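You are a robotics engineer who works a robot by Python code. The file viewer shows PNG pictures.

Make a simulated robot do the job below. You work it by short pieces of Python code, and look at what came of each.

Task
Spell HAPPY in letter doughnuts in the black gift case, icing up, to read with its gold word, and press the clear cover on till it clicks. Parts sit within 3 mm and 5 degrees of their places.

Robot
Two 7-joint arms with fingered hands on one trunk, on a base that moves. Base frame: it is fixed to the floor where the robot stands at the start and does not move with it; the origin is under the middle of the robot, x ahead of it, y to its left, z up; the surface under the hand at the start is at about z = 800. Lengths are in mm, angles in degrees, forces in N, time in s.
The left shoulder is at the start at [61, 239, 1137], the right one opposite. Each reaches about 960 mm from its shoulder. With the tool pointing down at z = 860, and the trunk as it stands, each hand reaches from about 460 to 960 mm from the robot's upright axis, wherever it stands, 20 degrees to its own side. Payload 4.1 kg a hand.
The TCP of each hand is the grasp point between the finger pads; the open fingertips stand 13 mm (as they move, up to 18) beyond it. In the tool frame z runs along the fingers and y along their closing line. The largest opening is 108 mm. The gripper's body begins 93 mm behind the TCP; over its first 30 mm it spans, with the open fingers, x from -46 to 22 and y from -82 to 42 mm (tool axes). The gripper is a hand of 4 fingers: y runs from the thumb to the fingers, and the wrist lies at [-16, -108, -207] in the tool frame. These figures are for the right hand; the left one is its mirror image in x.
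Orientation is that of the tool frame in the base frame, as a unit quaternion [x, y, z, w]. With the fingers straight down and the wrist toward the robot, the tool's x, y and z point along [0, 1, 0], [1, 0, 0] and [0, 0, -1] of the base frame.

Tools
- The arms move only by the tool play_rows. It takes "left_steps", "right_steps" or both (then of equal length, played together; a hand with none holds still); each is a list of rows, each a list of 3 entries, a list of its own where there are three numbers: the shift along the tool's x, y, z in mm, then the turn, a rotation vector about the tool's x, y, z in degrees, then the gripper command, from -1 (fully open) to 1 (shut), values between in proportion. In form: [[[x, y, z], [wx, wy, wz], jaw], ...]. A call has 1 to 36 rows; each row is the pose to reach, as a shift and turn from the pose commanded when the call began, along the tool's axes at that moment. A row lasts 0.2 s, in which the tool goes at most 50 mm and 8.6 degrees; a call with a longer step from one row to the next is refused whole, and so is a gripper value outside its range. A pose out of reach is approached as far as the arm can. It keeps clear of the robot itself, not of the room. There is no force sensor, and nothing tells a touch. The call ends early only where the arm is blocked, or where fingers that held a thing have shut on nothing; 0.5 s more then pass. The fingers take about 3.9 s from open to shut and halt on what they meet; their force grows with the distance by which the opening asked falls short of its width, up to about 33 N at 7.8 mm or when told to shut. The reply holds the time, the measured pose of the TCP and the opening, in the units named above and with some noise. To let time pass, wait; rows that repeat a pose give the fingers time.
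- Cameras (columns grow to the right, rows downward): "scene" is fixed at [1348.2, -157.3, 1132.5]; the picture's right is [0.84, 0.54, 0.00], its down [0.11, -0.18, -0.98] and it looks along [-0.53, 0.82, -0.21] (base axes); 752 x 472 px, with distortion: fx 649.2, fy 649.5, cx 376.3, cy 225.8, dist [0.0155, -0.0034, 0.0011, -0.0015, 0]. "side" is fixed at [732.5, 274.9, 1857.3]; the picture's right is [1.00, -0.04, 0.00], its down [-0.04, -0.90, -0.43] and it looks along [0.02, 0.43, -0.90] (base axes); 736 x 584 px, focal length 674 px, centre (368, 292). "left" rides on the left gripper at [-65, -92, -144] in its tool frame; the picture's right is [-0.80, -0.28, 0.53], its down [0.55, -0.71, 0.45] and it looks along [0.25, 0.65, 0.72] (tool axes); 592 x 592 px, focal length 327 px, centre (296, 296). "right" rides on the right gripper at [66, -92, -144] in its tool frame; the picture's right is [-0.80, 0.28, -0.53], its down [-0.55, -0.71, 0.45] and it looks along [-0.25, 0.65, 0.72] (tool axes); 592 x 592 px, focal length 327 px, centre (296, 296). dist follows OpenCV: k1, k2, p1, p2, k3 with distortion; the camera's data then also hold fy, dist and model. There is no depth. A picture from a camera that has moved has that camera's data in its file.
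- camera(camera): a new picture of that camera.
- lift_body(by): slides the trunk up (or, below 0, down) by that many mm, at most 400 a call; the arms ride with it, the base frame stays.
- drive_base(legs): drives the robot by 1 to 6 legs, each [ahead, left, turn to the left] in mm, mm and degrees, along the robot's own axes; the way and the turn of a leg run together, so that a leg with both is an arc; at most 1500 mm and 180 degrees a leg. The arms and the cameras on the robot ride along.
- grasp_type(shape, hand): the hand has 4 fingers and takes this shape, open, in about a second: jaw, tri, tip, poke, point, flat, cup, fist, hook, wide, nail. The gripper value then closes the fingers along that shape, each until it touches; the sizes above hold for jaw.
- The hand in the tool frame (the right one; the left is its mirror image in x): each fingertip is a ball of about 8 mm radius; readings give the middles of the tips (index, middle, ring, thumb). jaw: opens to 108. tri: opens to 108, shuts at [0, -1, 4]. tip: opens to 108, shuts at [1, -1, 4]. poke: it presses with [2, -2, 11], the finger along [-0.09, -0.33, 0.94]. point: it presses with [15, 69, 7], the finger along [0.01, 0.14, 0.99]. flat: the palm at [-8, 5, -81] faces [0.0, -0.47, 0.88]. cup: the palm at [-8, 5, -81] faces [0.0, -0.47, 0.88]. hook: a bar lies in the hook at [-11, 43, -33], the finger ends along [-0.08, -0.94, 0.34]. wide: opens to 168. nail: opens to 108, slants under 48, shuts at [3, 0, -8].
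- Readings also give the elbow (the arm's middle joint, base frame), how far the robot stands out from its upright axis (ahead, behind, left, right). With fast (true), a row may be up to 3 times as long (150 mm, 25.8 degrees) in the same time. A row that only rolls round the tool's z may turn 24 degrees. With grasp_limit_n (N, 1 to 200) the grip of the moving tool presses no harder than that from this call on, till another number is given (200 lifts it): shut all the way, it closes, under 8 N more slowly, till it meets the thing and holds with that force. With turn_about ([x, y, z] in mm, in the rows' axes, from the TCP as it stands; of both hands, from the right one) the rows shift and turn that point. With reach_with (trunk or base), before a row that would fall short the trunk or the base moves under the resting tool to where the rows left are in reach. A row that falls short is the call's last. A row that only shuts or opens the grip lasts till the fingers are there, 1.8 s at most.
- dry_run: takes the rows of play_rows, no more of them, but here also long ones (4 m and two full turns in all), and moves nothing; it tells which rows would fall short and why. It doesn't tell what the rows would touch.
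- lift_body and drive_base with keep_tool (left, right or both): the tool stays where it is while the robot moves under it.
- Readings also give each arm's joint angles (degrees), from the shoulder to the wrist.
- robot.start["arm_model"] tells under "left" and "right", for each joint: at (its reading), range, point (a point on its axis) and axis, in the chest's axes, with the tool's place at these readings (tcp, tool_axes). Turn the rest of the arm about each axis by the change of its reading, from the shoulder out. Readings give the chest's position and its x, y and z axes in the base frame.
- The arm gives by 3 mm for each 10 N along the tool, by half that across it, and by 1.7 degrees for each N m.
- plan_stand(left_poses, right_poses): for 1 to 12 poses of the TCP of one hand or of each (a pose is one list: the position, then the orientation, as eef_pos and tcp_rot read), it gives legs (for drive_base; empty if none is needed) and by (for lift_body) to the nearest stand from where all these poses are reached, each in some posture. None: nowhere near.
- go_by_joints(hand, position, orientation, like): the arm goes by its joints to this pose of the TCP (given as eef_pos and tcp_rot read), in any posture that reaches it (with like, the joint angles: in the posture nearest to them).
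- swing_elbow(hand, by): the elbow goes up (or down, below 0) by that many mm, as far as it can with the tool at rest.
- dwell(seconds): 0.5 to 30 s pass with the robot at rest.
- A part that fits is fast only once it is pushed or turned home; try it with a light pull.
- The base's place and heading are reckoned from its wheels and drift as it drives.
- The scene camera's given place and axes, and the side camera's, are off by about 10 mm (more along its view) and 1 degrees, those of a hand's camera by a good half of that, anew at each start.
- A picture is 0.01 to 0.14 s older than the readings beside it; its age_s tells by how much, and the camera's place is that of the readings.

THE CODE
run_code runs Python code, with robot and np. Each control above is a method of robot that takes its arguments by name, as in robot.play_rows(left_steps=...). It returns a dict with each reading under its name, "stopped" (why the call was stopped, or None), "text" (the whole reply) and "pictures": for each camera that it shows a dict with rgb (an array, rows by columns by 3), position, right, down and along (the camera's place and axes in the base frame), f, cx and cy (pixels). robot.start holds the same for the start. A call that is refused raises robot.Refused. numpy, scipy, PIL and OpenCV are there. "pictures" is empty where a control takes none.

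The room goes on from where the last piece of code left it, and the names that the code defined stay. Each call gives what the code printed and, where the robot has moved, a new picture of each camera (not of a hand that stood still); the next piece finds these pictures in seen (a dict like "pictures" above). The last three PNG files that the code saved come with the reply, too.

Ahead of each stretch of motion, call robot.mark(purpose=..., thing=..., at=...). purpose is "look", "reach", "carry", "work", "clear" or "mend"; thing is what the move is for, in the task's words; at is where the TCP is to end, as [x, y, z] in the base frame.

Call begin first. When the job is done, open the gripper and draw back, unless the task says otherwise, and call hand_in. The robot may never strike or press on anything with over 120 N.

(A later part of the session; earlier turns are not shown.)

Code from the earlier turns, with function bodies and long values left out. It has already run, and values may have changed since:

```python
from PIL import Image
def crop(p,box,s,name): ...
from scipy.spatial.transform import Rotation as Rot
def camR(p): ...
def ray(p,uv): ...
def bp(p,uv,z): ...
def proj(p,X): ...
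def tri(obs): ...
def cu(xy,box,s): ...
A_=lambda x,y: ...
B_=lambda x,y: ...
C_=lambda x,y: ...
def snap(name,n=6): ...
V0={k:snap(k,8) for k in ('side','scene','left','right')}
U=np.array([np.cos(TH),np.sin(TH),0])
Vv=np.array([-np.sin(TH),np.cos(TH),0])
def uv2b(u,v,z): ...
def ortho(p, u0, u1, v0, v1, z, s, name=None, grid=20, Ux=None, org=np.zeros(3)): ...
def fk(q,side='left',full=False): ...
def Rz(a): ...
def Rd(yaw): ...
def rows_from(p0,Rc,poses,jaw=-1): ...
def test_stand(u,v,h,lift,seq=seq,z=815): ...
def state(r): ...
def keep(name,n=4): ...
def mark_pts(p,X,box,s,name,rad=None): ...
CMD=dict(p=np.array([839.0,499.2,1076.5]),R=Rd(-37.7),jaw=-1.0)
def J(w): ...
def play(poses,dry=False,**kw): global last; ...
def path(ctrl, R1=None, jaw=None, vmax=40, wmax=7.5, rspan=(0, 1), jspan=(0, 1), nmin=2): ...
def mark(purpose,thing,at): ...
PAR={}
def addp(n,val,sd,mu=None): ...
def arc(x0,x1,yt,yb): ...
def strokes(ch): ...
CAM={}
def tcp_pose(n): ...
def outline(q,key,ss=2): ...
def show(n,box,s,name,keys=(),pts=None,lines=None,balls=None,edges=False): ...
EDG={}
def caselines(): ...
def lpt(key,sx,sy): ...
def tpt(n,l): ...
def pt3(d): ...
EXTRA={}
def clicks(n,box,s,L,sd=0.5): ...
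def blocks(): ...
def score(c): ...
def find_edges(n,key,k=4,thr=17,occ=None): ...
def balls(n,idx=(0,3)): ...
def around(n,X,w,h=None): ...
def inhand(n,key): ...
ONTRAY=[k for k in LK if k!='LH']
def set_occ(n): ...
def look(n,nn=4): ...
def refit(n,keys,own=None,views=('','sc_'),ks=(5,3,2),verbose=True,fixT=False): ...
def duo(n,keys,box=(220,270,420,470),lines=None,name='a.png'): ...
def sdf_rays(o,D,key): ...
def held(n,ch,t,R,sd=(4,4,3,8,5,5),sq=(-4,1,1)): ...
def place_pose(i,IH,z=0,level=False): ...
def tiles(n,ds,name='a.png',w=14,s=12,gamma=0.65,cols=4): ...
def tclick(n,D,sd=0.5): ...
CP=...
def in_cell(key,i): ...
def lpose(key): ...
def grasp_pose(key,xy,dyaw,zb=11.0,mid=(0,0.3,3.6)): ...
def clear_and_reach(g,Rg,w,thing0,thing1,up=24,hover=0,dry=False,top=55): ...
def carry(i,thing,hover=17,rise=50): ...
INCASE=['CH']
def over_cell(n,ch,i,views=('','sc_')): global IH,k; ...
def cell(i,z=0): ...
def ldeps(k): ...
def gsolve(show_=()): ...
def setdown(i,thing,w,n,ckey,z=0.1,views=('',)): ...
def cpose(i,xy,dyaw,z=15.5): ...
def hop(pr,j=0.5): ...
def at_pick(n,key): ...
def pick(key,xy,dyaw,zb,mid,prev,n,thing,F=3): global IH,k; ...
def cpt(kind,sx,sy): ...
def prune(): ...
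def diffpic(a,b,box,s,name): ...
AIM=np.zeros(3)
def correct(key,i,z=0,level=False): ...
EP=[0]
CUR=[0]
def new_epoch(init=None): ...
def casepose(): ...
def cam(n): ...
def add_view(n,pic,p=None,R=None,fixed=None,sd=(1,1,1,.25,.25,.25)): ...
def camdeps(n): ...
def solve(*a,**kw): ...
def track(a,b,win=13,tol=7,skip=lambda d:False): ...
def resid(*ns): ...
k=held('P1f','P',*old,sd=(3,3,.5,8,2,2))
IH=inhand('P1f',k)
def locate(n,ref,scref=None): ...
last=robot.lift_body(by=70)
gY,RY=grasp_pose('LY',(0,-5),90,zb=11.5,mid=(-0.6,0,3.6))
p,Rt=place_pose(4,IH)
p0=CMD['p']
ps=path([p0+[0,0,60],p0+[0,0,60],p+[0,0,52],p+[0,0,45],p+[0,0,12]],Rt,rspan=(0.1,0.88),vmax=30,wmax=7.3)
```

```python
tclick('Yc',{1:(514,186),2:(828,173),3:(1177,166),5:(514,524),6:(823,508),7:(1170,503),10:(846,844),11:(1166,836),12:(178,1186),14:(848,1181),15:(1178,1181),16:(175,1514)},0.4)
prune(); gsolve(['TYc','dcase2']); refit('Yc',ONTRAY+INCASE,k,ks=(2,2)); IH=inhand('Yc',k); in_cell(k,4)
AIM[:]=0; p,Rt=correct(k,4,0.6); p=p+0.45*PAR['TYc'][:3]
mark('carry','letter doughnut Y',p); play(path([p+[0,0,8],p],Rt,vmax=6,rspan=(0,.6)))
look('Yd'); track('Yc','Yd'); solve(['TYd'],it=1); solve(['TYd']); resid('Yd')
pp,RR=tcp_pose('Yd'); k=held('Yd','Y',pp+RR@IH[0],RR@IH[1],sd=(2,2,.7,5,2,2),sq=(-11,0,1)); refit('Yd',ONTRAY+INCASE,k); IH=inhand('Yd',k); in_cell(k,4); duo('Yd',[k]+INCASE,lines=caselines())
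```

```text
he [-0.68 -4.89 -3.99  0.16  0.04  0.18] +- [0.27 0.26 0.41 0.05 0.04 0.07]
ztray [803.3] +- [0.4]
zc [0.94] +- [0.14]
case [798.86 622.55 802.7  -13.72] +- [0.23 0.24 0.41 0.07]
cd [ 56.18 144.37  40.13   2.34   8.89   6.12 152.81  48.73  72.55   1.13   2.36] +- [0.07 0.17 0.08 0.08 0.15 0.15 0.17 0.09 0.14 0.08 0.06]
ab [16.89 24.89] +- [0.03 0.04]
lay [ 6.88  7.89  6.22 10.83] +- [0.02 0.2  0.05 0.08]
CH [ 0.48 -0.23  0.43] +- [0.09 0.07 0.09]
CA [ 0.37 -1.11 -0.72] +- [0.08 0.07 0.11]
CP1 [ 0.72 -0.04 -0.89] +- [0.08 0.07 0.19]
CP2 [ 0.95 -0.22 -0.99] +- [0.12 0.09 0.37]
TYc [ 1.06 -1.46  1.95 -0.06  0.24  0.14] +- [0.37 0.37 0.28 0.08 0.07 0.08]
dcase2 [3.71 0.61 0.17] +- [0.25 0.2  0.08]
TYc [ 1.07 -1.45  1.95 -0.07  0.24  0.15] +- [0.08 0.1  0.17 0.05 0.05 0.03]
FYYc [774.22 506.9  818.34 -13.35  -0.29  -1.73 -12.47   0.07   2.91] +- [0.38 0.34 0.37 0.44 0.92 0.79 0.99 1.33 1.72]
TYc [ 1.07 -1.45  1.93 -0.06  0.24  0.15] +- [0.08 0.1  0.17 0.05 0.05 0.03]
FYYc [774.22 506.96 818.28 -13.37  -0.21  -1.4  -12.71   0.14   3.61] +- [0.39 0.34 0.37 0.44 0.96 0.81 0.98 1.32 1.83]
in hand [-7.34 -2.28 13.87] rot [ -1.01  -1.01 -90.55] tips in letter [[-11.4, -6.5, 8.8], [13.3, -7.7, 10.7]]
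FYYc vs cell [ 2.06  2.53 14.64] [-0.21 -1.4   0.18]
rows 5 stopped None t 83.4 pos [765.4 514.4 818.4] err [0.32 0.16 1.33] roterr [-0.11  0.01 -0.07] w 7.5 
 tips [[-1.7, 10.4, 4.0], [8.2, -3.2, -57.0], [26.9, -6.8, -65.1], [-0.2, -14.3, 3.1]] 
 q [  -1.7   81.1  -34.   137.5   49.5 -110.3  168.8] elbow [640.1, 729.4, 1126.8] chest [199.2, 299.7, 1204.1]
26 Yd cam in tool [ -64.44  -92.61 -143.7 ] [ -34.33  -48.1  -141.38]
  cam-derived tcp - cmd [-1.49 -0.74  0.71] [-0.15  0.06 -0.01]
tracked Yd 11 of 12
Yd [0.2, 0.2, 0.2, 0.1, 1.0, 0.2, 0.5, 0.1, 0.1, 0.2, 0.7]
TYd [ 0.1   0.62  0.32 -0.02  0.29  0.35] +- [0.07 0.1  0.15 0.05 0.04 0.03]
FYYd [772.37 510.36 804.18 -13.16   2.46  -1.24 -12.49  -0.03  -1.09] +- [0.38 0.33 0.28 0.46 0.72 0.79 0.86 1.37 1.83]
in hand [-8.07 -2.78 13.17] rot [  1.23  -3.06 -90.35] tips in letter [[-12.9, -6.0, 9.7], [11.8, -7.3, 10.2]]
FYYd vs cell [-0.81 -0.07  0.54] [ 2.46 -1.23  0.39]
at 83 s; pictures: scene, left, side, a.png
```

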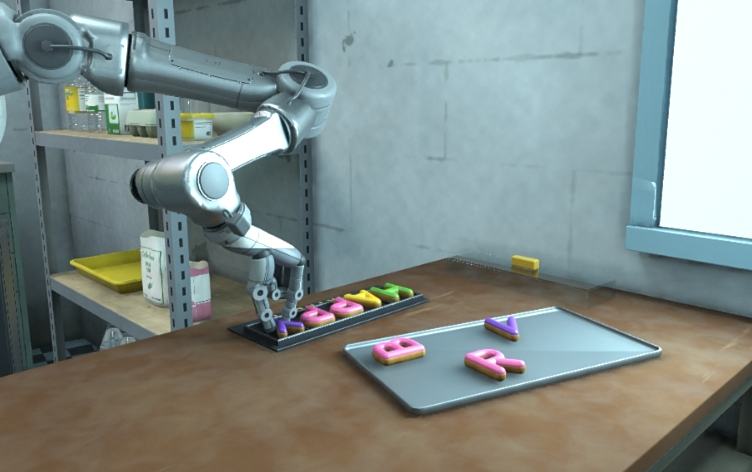

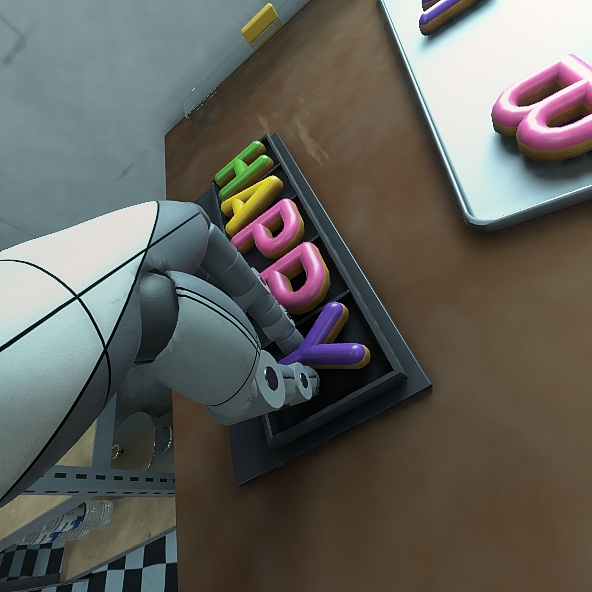

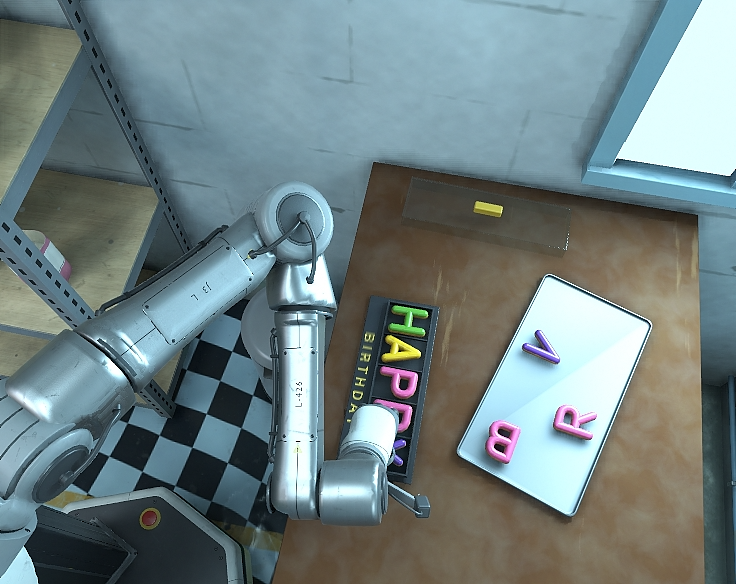

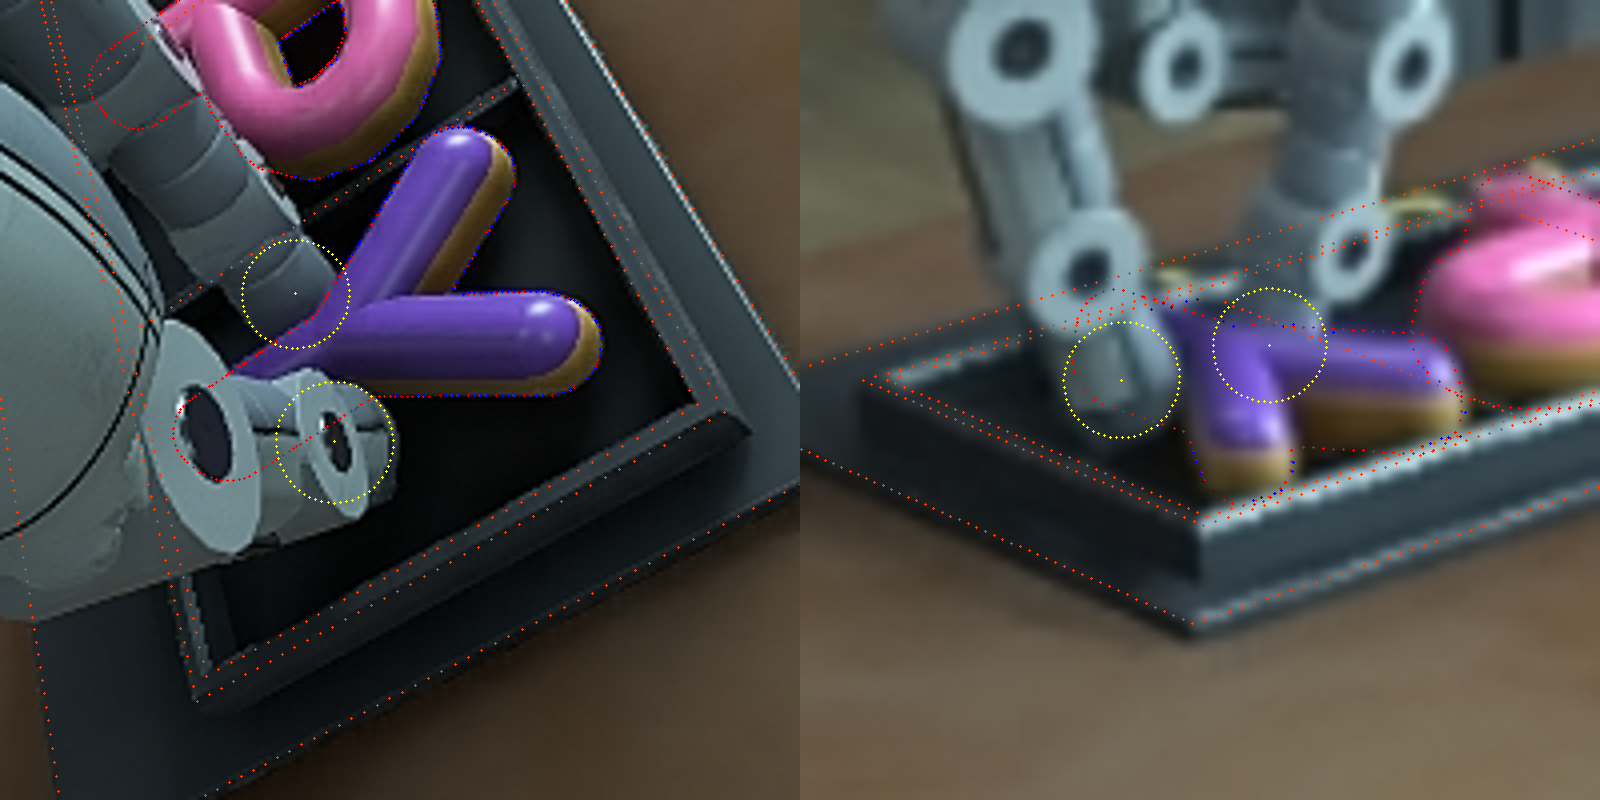

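```python
mark('clear','letter doughnut Y',CMD['p']); play([(CMD['p'],CMD['R'],J(19.5))])
look('Ye',8); PAR['TYe'][:]=PAR['TYd']; track('Yd','Ye'); solve(['TYe']); resid('Ye')
addp('CY',[-.5,0,0],[5,5,10]); refit('Ye',ONTRAY+INCASE,'CY',views=('',)); inhand('Ye','CY'); INCASE.append('CY')
def enh(p,box,s,name=None,g=1.0):
    im=np.array(Image.fromarray(p['rgb']).crop(box).resize((int((box[2]-box[0])*s),int((box[3]-box[1])*s)),Image.BICUBIC)).astype(float)
    lo,hi=np.percentile(im,[1,97]); im=(np.clip((im-lo)/(hi-lo),0,1)**g*255).astype(np.uint8)
    if name: Image.fromarray(im).save(name)
    return im
enh(V0['side'],(390,165,590,265),7.5,'a.png'); enh(V0['scene'],(435,243,625,318),8,'b.png'); enh(CAM['P1d']['pic'],(190,0,400,165),7,'c.png');
```

```text
rows 1 stopped None t 84.9 pos [765.2 514.1 818.4] err [ 0.12 -0.14  1.33] roterr [-0.23  0.03 -0.07] w 17.8 
 tips [[0.6, 16.3, 3.8], [9.3, -3.5, -54.5], [27.0, -7.9, -60.6], [1.0, -18.5, 3.0]] 
 q [  -1.7   81.1  -34.   137.5   49.5 -110.2  168.9] elbow [640.1, 729.4, 1126.8] chest [199.0, 299.7, 1204.1]
27 Ye cam in tool [ -64.35  -92.82 -143.5 ] [ -34.36  -48.21 -141.34]
  cam-derived tcp - cmd [-1.74 -1.    0.65] [-0.18  0.05 -0.02]
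tracked Ye 11 of 11
Ye [0.1, 0.3, 0.1, 0.0, 0.7, 0.2, 0.4, 0.1, 0.1, 0.2, 0.7]
TYe [-0.3   0.32  0.25 -0.04  0.27  0.33] +- [0.07 0.1  0.15 0.05 0.04 0.03]
CY [-1.36 -1.16  0.63] +- [0.15 0.13 0.3 ]
in hand [-7.31 -1.82 13.65] rot [  0.28  -0.12 -90.11] tips in letter [[-18.1, -7.9, 9.9], [16.7, -8.2, 10.7]]
at 85 s; pictures: scene, left, side, a.png, b.png, c.png
```

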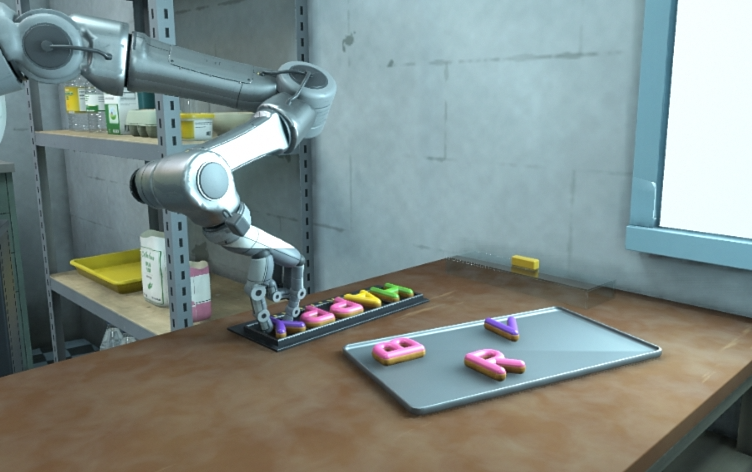

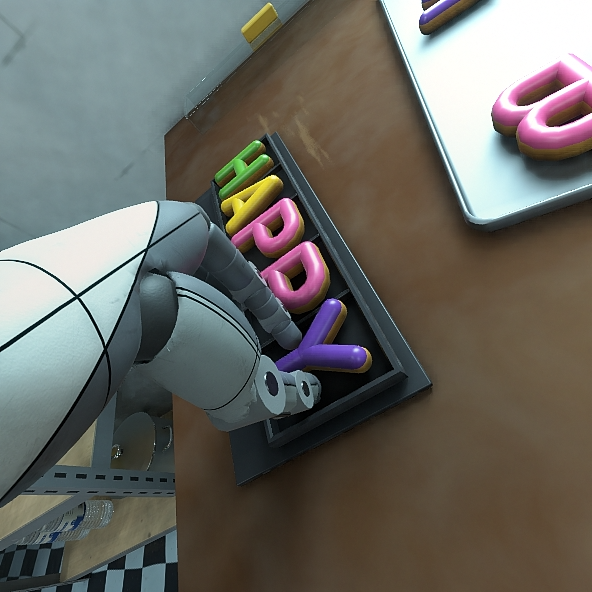

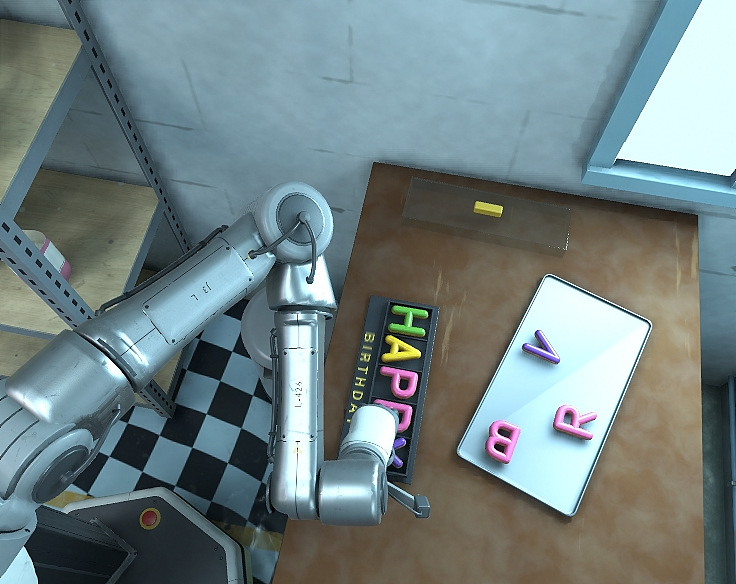

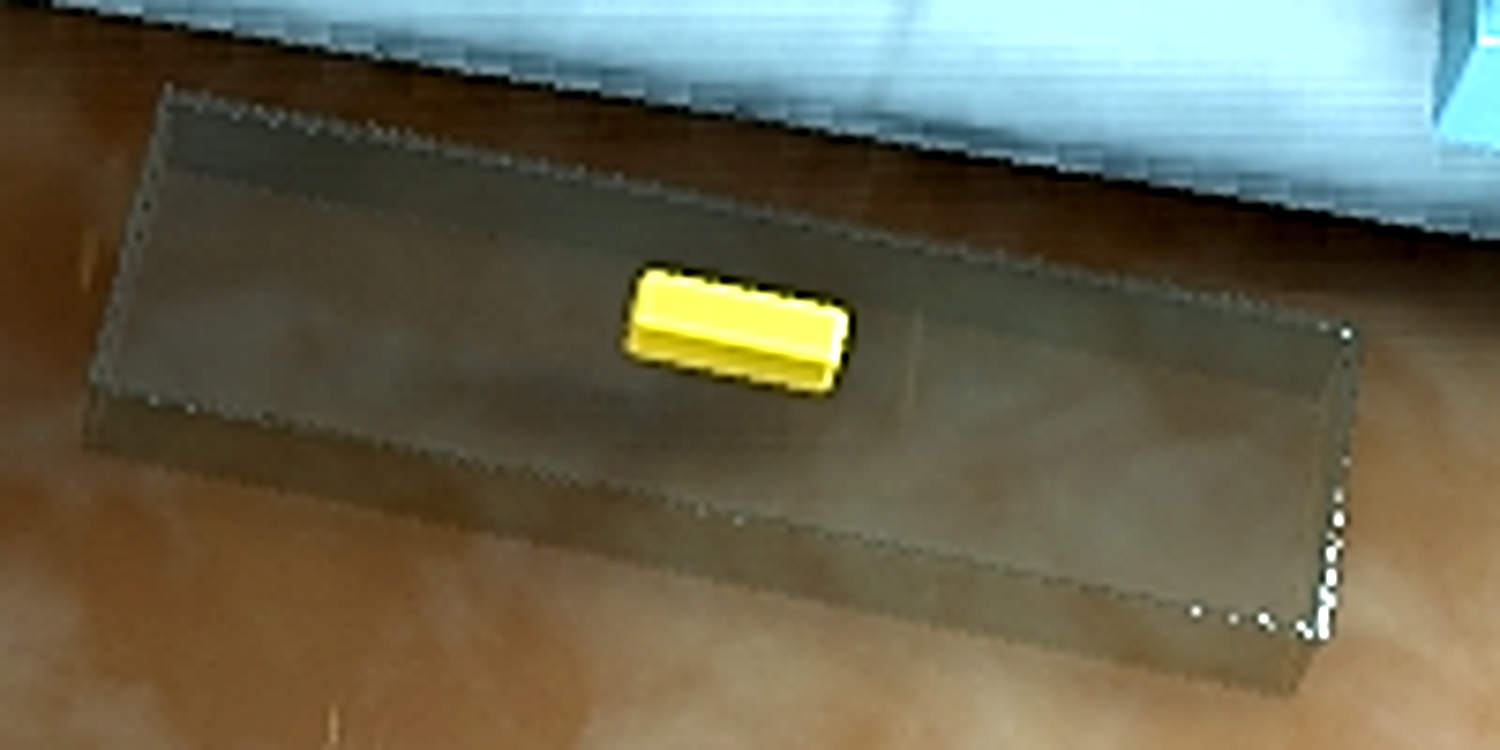

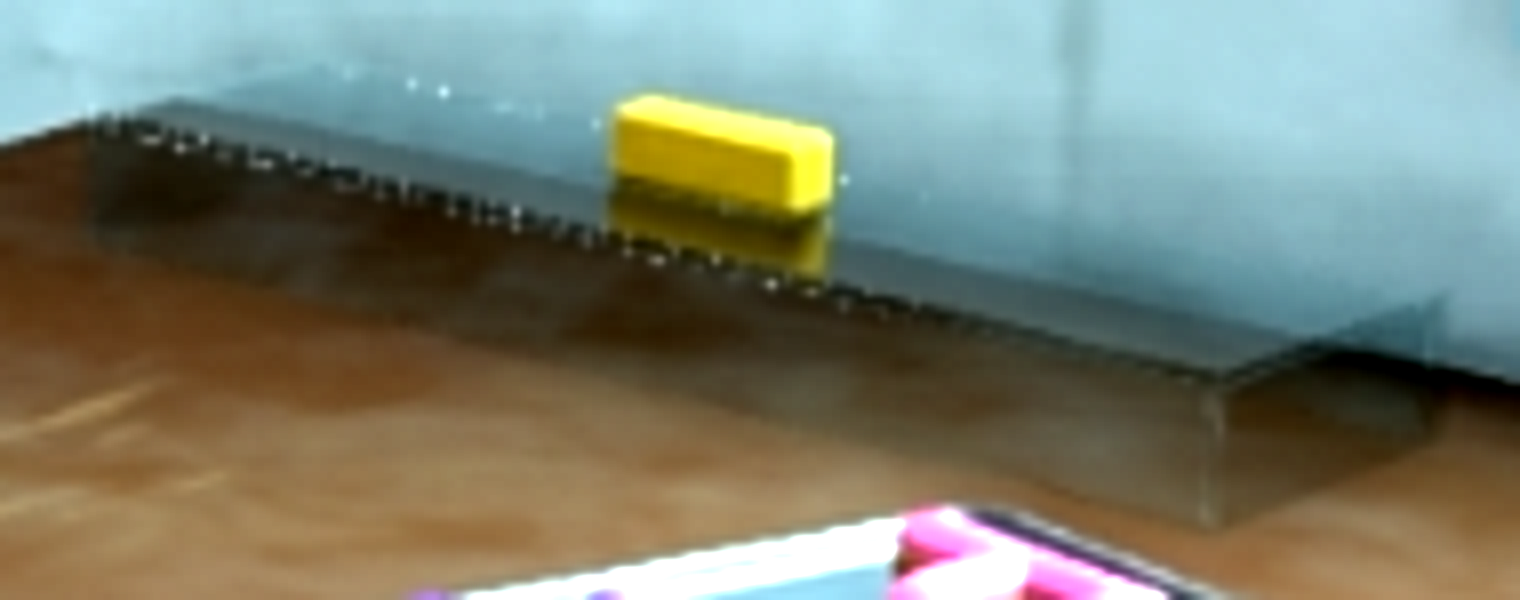

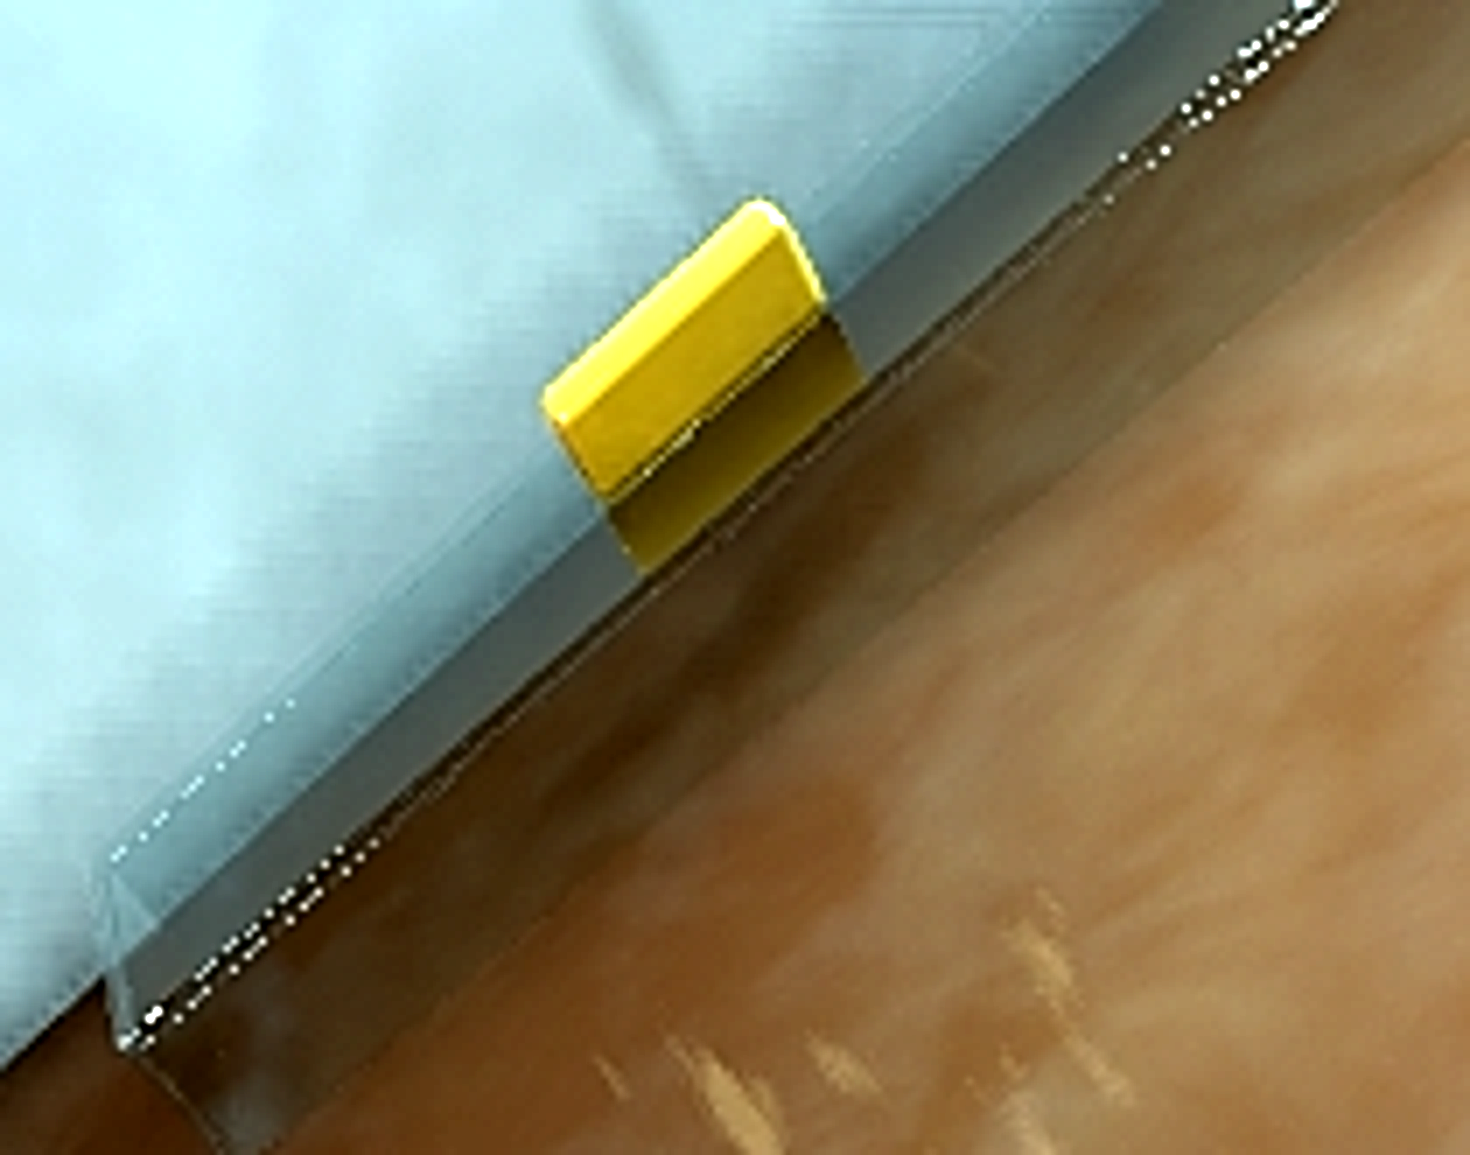

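```python
addp('kd',[147.5,43,33,25,8,16],[4,3,4,3,2,3]); addp('K0',[978,925,800,-14,0,0],[20,20,3,5,.01,.01])
def kpose(key): x=PAR[key]; return x[:3],Rz(x[3])@Rot.from_rotvec([x[4],x[5],0],degrees=True).as_matrix()
def kpt(key,kind,sx,sy):
    Lx,Ly,H,a,b,h=PAR['kd']; t,R=kpose(key)
    return t+R@np.array({'t':(sx*Lx,sy*Ly,H),'b':(sx*Lx,sy*Ly,0),'kt':(sx*a,sy*b,H+h),'kb':(sx*a,sy*b,H)}[kind])
EXTRA['k']=kpt
def klines(key):
    L=[]; S4=((1,1),(1,-1),(-1,-1),(-1,1))
    for kind in('t','b','kt','kb'):
        c=[kpt(key,kind,*s) for s in S4]; L+=[(c[i],c[(i+1)%4]) for i in range(4)]
    return L+[(kpt(key,'t',*s),kpt(key,'b',*s)) for s in S4]
def kc(key,L): return [(('k',key,kd,sx,sy),xy) for kd,sx,sy,xy in L]
clicks('side0',(390,165),7.5,kc('K0',[('t',-1,1,(166,85)),('t',1,1,(1362,324)),('t',1,-1,(1331,638)),('t',-1,-1,(88,386)),('b',-1,-1,(82,447)),('b',1,-1,(1297,696)),('kt',-1,1,(640,264)),('kt',1,1,(853,304)),('kt',1,-1,(845,366)),('kt',-1,-1,(628,322))]))
clicks('scene0',(435,243),8,kc('K0',[('t',-1,-1,(88,119)),('t',1,-1,(1222,378)),('t',1,1,(1450,292)),('b',1,-1,(1218,532)),('b',-1,-1,(90,243)),('b',1,1,(1442,432)),('kt',-1,-1,(610,105)),('kt',1,-1,(793,148)),('kt',1,1,(836,131)),('kt',-1,1,(652,91)),('kb',1,-1,(793,216))]))
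clicks('P1d',(190,0),7,kc('K0',[('t',-1,-1,(121,1052)),('t',-1,1,(92,868)),('kt',-1,-1,(556,424)),('kt',-1,1,(538,392)),('kt',1,1,(757,192)),('kt',1,-1,(786,210)),('kb',-1,-1,(608,508)),('kb',1,-1,(832,303))]))
for _ in range(3): solve(['K0','kd'],it=1)
prune(); gsolve(['K0','kd','dcase2']); resid('side0','scene0','P1d')
for uv in [(374,162),(698,214),(560,193)]: x=bp(cam('side0'),uv,800); print('table end',x@U,x@Vv)
print(PAR['K0'][:3]@U,PAR['K0'][:3]@Vv); EP[0]=CUR[0]
show('A2',(0,380,200,592),5,'a.png',lines=klines('K0'));EP[0]=CUR[0]
```

```text
he [-0.73 -4.84 -3.81  0.16  0.04  0.15] +- [0.26 0.25 0.39 0.05 0.04 0.07]
ztray [803.1] +- [0.38]
zc [0.94] +- [0.12]
case [798.84 622.53 802.56 -13.7 ] +- [0.22 0.23 0.38 0.06]
cd [ 56.17 144.3   40.19   2.37   9.01   6.01 152.73  48.78  72.59   1.15   2.38] +- [0.07 0.16 0.07 0.07 0.13 0.12 0.17 0.08 0.13 0.07 0.06]
ab [16.88 24.9 ] +- [0.02 0.03]
lay [ 6.88  7.87  6.24 10.78] +- [0.02 0.19 0.04 0.08]
CH [ 0.47 -0.15  0.45] +- [0.09 0.07 0.08]
CA [ 0.39 -1.04 -0.75] +- [0.08 0.07 0.11]
CP1 [ 0.74  0.01 -0.97] +- [0.08 0.06 0.18]
CP2 [ 1.03 -0.16 -1.01] +- [0.1  0.07 0.31]
CY [-1.36 -1.14  0.62] +- [0.17 0.14 0.3 ]
K0 [982.22 928.43 799.83 -16.     0.    -0.  ] +- [0.43 0.59 0.67 0.16 0.01 0.01]
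kd [148.83  44.31  31.26  24.65   8.31  16.85] +- [0.31 0.39 0.61 0.21 0.38 0.36]
dcase2 [3.78 0.55 0.16] +- [0.22 0.16 0.06]
side0 [0.9, 0.3, 0.3, 0.5, 0.2, 0.6, 0.2, 0.5, 0.5, 0.4, 0.5, 0.9, 0.2, 0.3, 0.7, 0.6, 0.3, 0.9, 0.7, 0.5, 0.8, 0.8]
scene0 [0.7, 0.4, 0.6, 0.7, 1.4, 0.8, 0.2, 0.6, 0.5, 0.5, 0.5, 0.6, 0.7, 1.2, 0.5, 0.3, 0.3, 1.2, 0.5, 0.3, 0.3, 0.4, 0.4, 0.7]
P1d [0.2, 0.4, 0.2, 0.4, 0.1, 0.3, 0.3, 0.5, 0.7, 0.8, 0.4, 0.9, 0.3, 0.7, 0.4, 0.2, 0.6, 0.9]
table end 512.4993622112412 1224.2827800770744
table end 1129.6471178511897 1224.027348865009
table end 872.2665239655055 1221.5148019353935
738.3453720605852 1132.0695499044461
at 85 s; pictures: a.png
```

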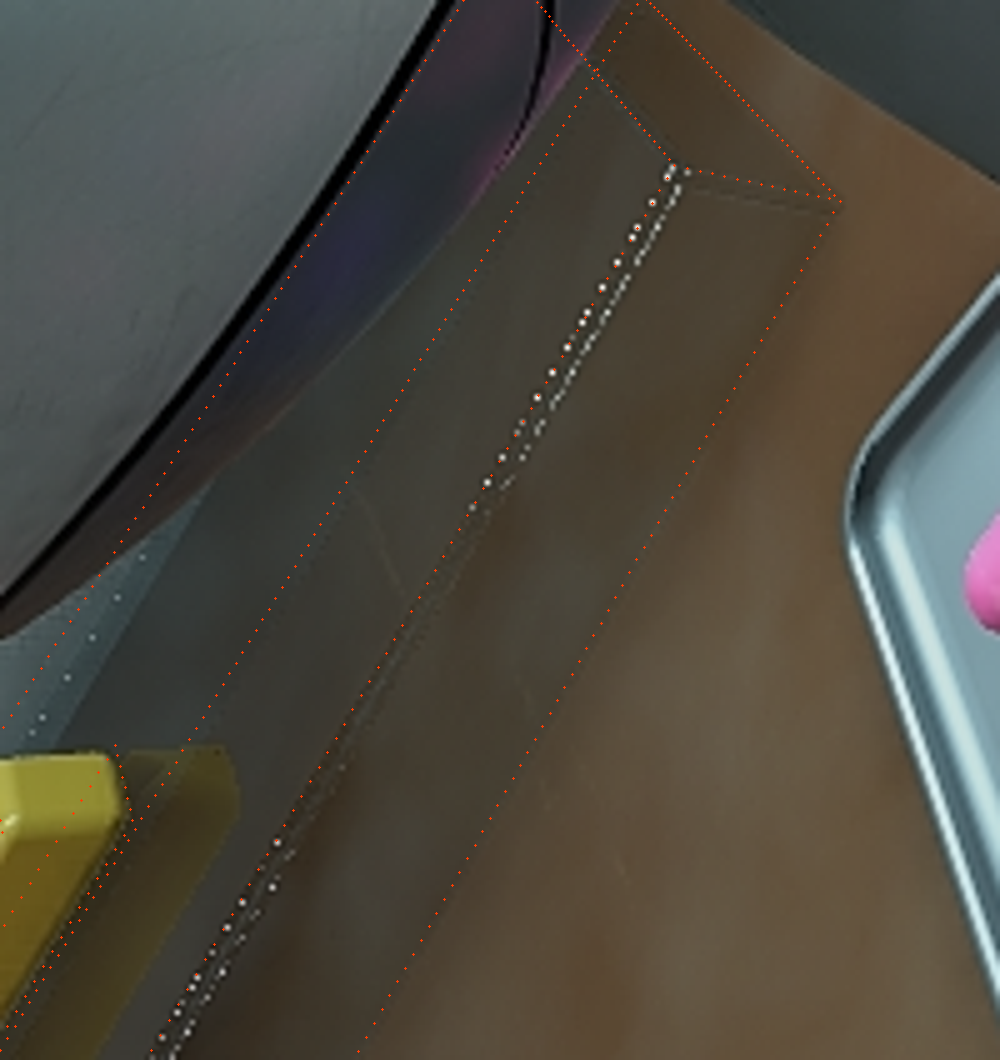

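```python
t,R=kpose('K0'); RK=Rd(PAR['K0'][3]+90); gK=t+[0,0,PAR['kd'][2]+11.0]-RK@np.array([0.4,0,3.7])
p0=CMD['p'].copy(); save=dict(CMD)
ps1=[(p0+[0,0,z],CMD['R'],CMD['jaw']) for z in (4,12,22)]; CMD['p']=ps1[-1][0]
mid=gK+[-40,-110,70]
ps2=path([p0+[5,10,50],p0+[60,120,95],mid],RK,vmax=38); CMD.update(save)
if 'every row' in play(ps1+ps2+[(gK+[0,0,40],RK,0),(gK,RK,0)],dry=True)['text']:
    mark('clear','letter doughnut Y',ps1[-1][0]); play(ps1)
    mark('reach','clear cover',gK); play(ps2)
    last=robot.grasp_type(shape='tri',hand='left'); CMD['jaw']=-1.; print(last['left_fingertips'])
    look('K1')
    ps=path([gK+[-5,-15,70],gK+[0,0,50],gK+[0,0,22]],RK,J(34),jspan=(0,.75),vmax=14); play(ps); look('K2',8)
    show('K1',(0,0,592,592),2.2,'a.png',lines=klines('K0')); show('K2',(200,100,592,492),3.3,'b.png',lines=klines('K0'),balls=balls('K2',(0,1,3)))
```

```text
17 rows: every row is in reach
rows 3 stopped None t 86.0 pos [765.1 512.4 840.8] err [ 0.02 -1.84  1.73] roterr [-0.23  0.03 -0.07] w 18.3 
 tips [[-1.2, 16.7, 4.4], [8.5, -4.0, -51.2], [26.9, -8.5, -60.0], [1.0, -18.5, 3.0]] 
 q [  -1.8   83.5  -31.   139.8   53.1 -111.1  169.4] elbow [643.8, 734.8, 1141.9] chest [199.0, 299.8, 1204.1]
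rows 12 stopped None t 88.8 pos [939.7 818.1 916.4] err [-2.91 -0.22  0.61] roterr [-0.08  0.24  0.37] w 18.3 
 tips [[-1.2, 16.7, 4.4], [10.3, -3.7, -51.1], [26.9, -8.5, -60.0], [1.0, -18.5, 3.0]] 
 q [-23.2 118.8 -37.3  96.6  75.1 -45.1 129.2] elbow [635.9, 696.0, 1360.9] chest [198.9, 300.4, 1204.5]
[[-8.1, 57.3, 5.3], [10.3, 55.6, 3.4], [26.9, -8.5, -60.0], [7.2, -60.5, 1.8]]
28 K1 cam in tool [ -65.76  -93.4  -143.21] [ -34.17  -48.32 -141.3 ]
  cam-derived tcp - cmd [-2.8  -1.55 -0.94] [-0.12  0.26 -0.27]
rows 13 stopped None t 93.3 pos [982.9 927.  868. ] err [ 0.29 -1.32  0.21] roterr [-0.08  0.24 -0.21] w 34.8 
 tips [[-9.4, 24.1, 3.1], [9.8, 25.5, 4.9], [26.9, -8.5, -60.0], [2.5, -25.1, 2.7]] 
 q [-12.1  95.9 -33.2  65.5  71.9 -51.6 102. ] elbow [632.9, 746.7, 1222.2] chest [199.0, 300.7, 1204.5]
29 K2 cam in tool [ -64.53  -92.67 -143.9 ] [ -34.16  -47.99 -141.34]
  cam-derived tcp - cmd [-1.21 -2.44 -0.45] [-0.23  0.26 -0.26]
at 93 s; pictures: scene, left, side, a.png, b.png
```

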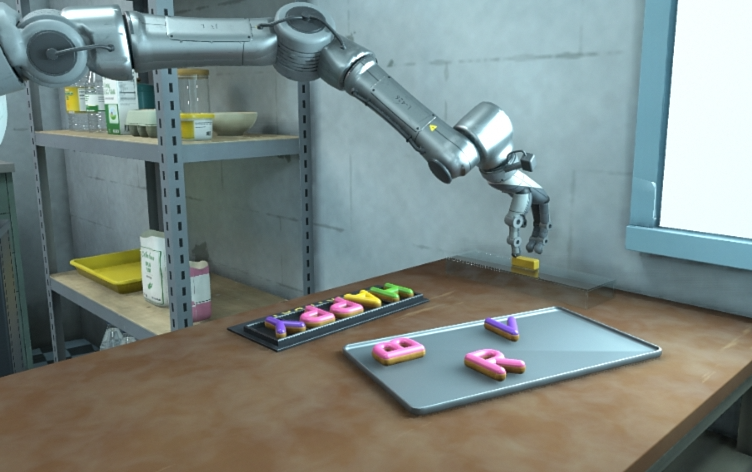

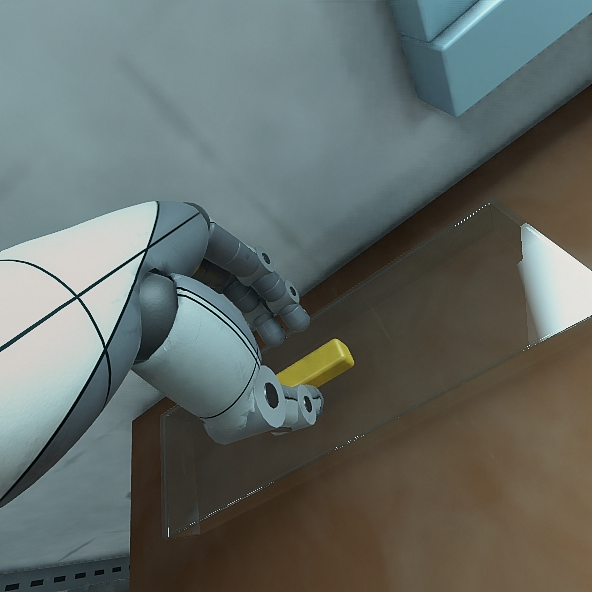

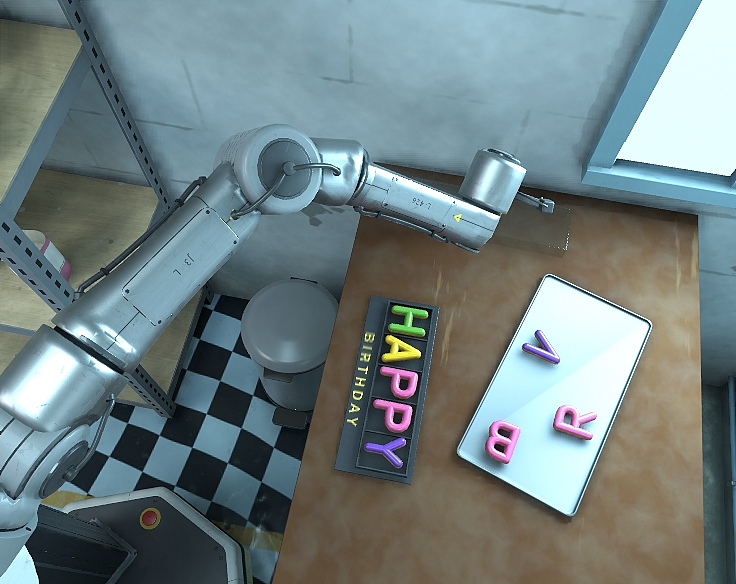

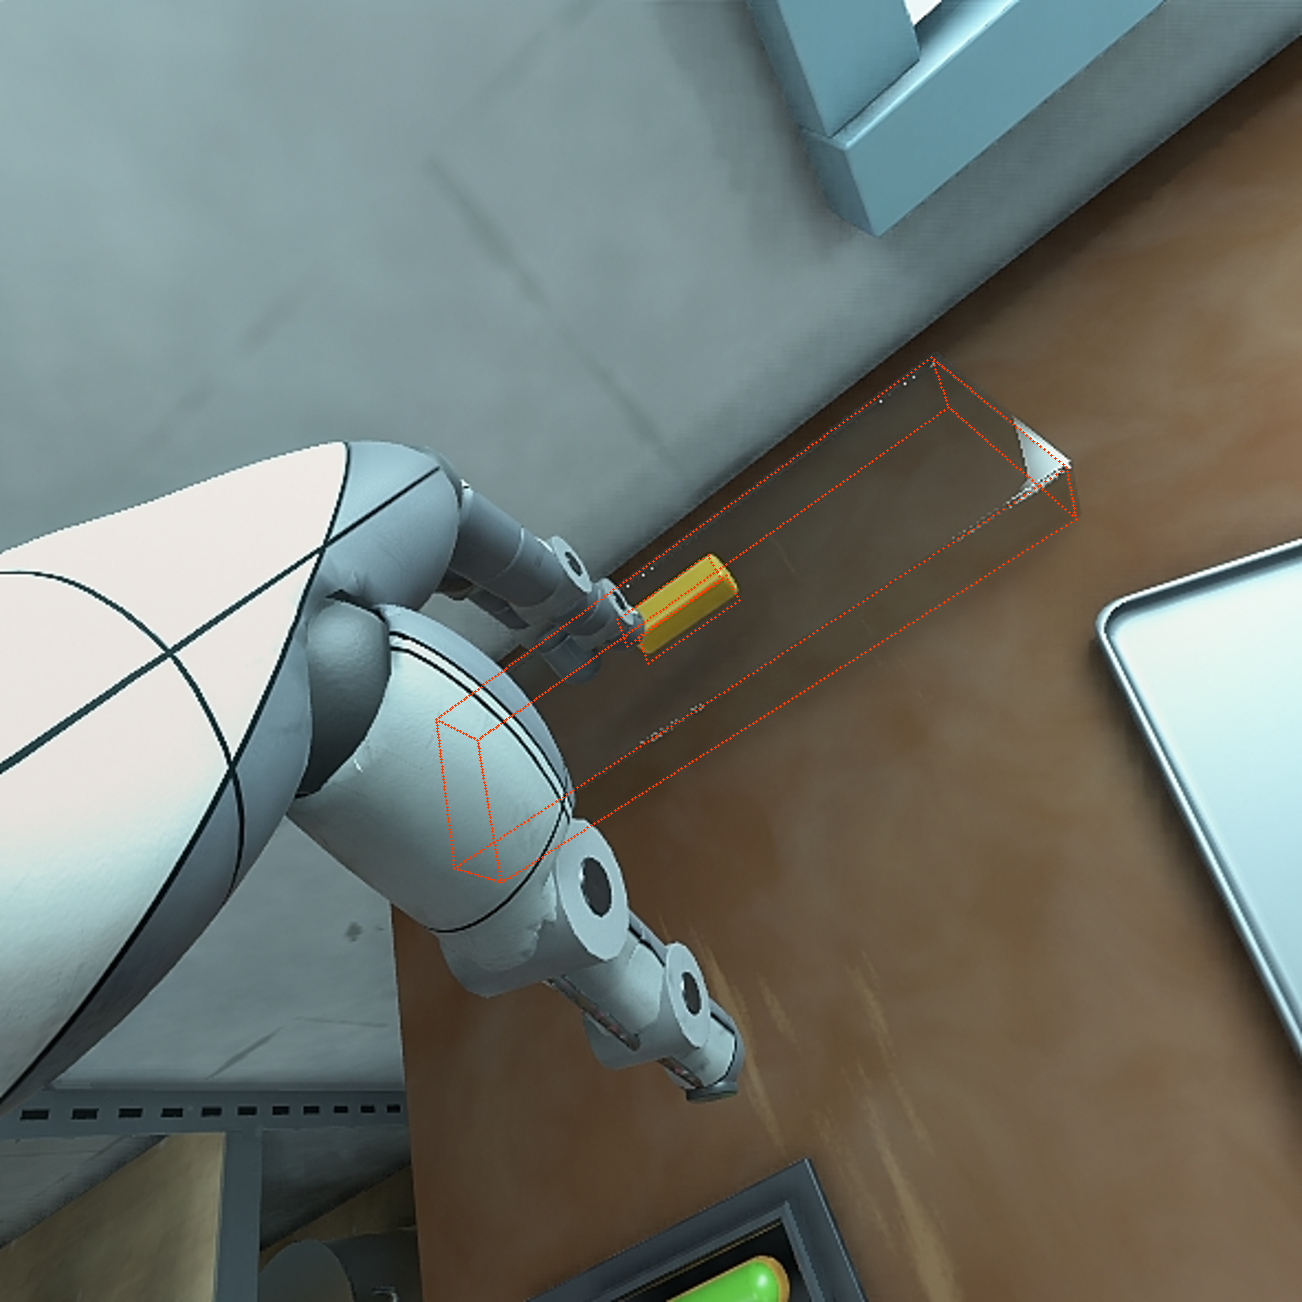

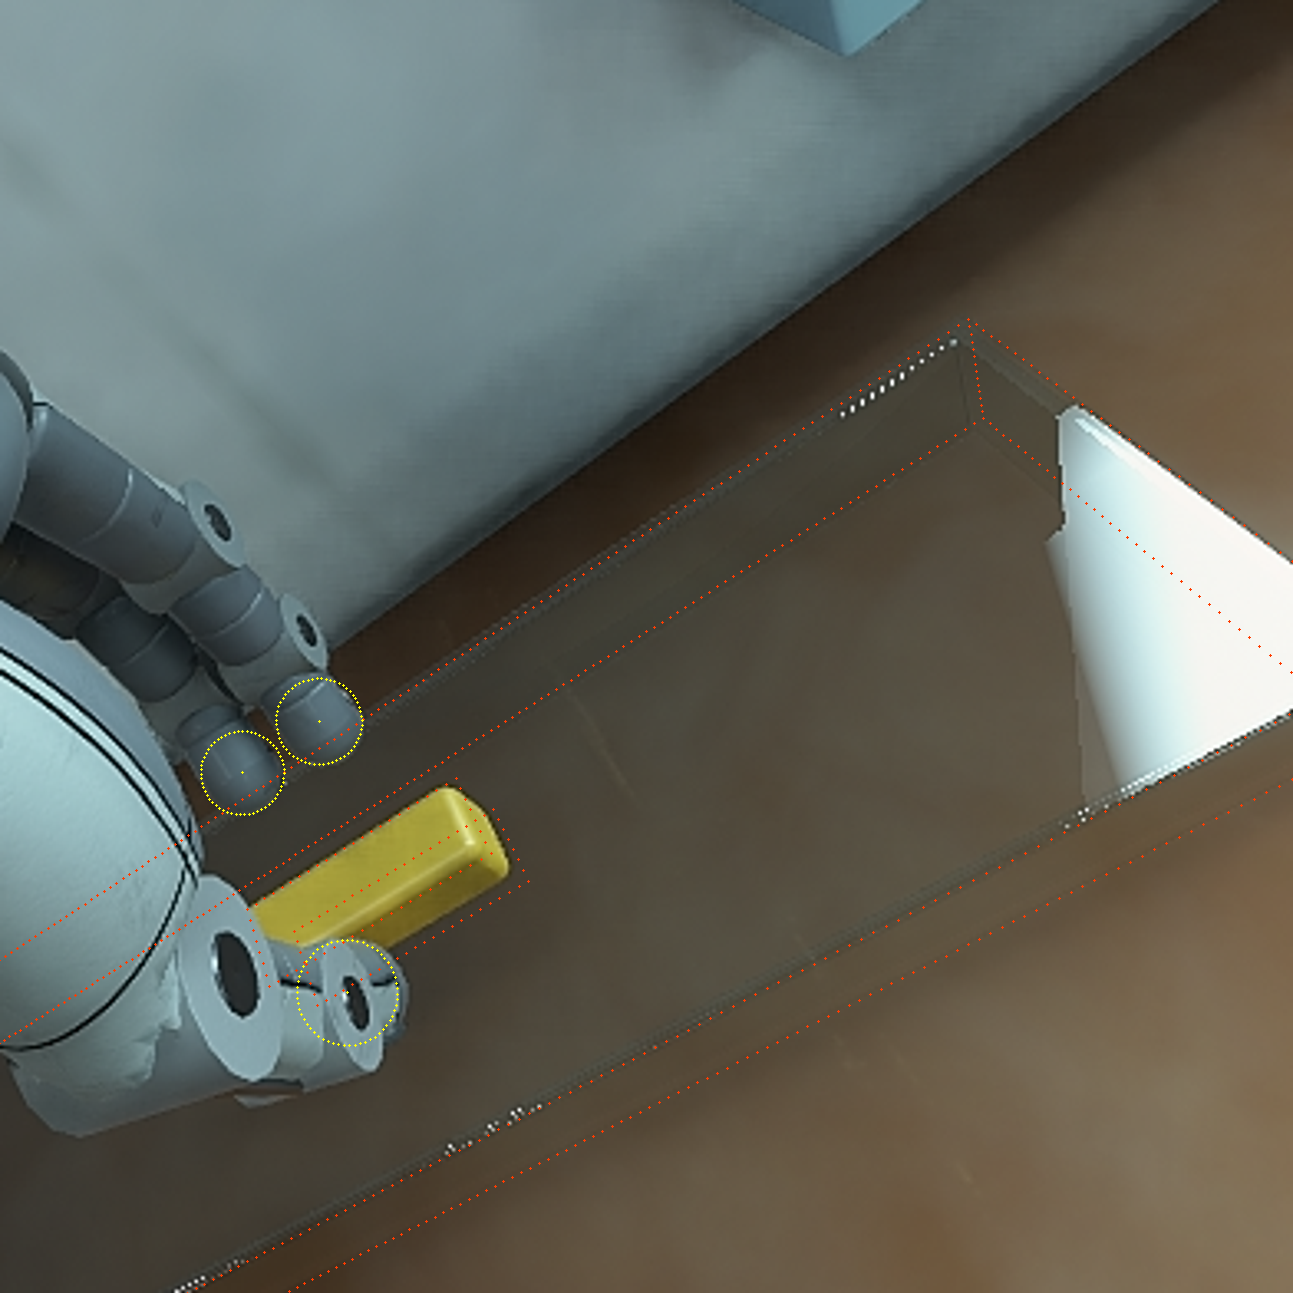

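```python
for c in INCASE:
    for n in('sd_K2','sc_K2'): find_edges(n,c,2)
track('sc_P1g','sc_K2',11,3)
gsolve(['dcase2'])
def only_views(ns,keys):
    global EDG
    keepE=EDG; EDG={e:v for e,v in keepE.items() if e[0] in ns}; old={c:PAR[c].copy() for c in keys}
    solve(keys); print(ns,{c:PAR[c].round(1).tolist() for c in keys})
    EDG=keepE
    for c in keys: PAR[c][:]=old[c]
only_views(['sd_K2'],INCASE)
q=cam('sd_K2'); c,Rc=cell(2); ortho(q,-80,55,-160,160,8,4.5,'a.png',grid=0,Ux=Rc[:,1],org=c)
KP=lambda key:[('k',key,kd,a,b) for kd in('t','b') for a in(-1,1) for b in(-1,1)]
tiles('K2',KP('K0'),'b.png'); tiles('K1',KP('K0')+CP,'c.png')
```

```text
tracked sc_K2 7 of 8
he [-0.75 -4.7  -4.12  0.18  0.04  0.13] +- [0.26 0.25 0.39 0.05 0.04 0.07]
ztray [803.3] +- [0.37]
zc [1.22] +- [0.11]
case [798.93 622.38 802.57 -13.66] +- [0.22 0.23 0.38 0.06]
cd [ 56.19 144.4   40.26   2.38   9.08   6.2  152.85  48.85  72.71   1.16   2.39] +- [0.07 0.16 0.07 0.07 0.13 0.12 0.16 0.08 0.13 0.07 0.06]
ab [16.89 24.91] +- [0.02 0.03]
lay [ 6.9   7.73  6.24 10.74] +- [0.02 0.19 0.04 0.08]
CH [ 0.48 -0.15  0.46] +- [0.09 0.07 0.08]
CA [ 0.42 -1.03 -0.75] +- [0.07 0.07 0.11]
CP1 [ 0.76  0.04 -0.93] +- [0.08 0.06 0.18]
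CP2 [ 1.09 -0.12 -0.89] +- [0.1  0.07 0.27]
CY [-1.25 -1.13  0.64] +- [0.14 0.13 0.23]
dcase2 [3.16 0.24 0.02] +- [0.12 0.12 0.05]
['sd_K2'] {'CH': [0.3, -0.1, 0.6], 'CA': [0.1, -1.0, -0.3], 'CP1': [0.6, 0.1, -0.7], 'CP2': [1.1, -0.1, -0.4], 'CY': [-1.0, -1.3, 0.9]}
at 93 s; pictures: a.png, b.png, c.png
```

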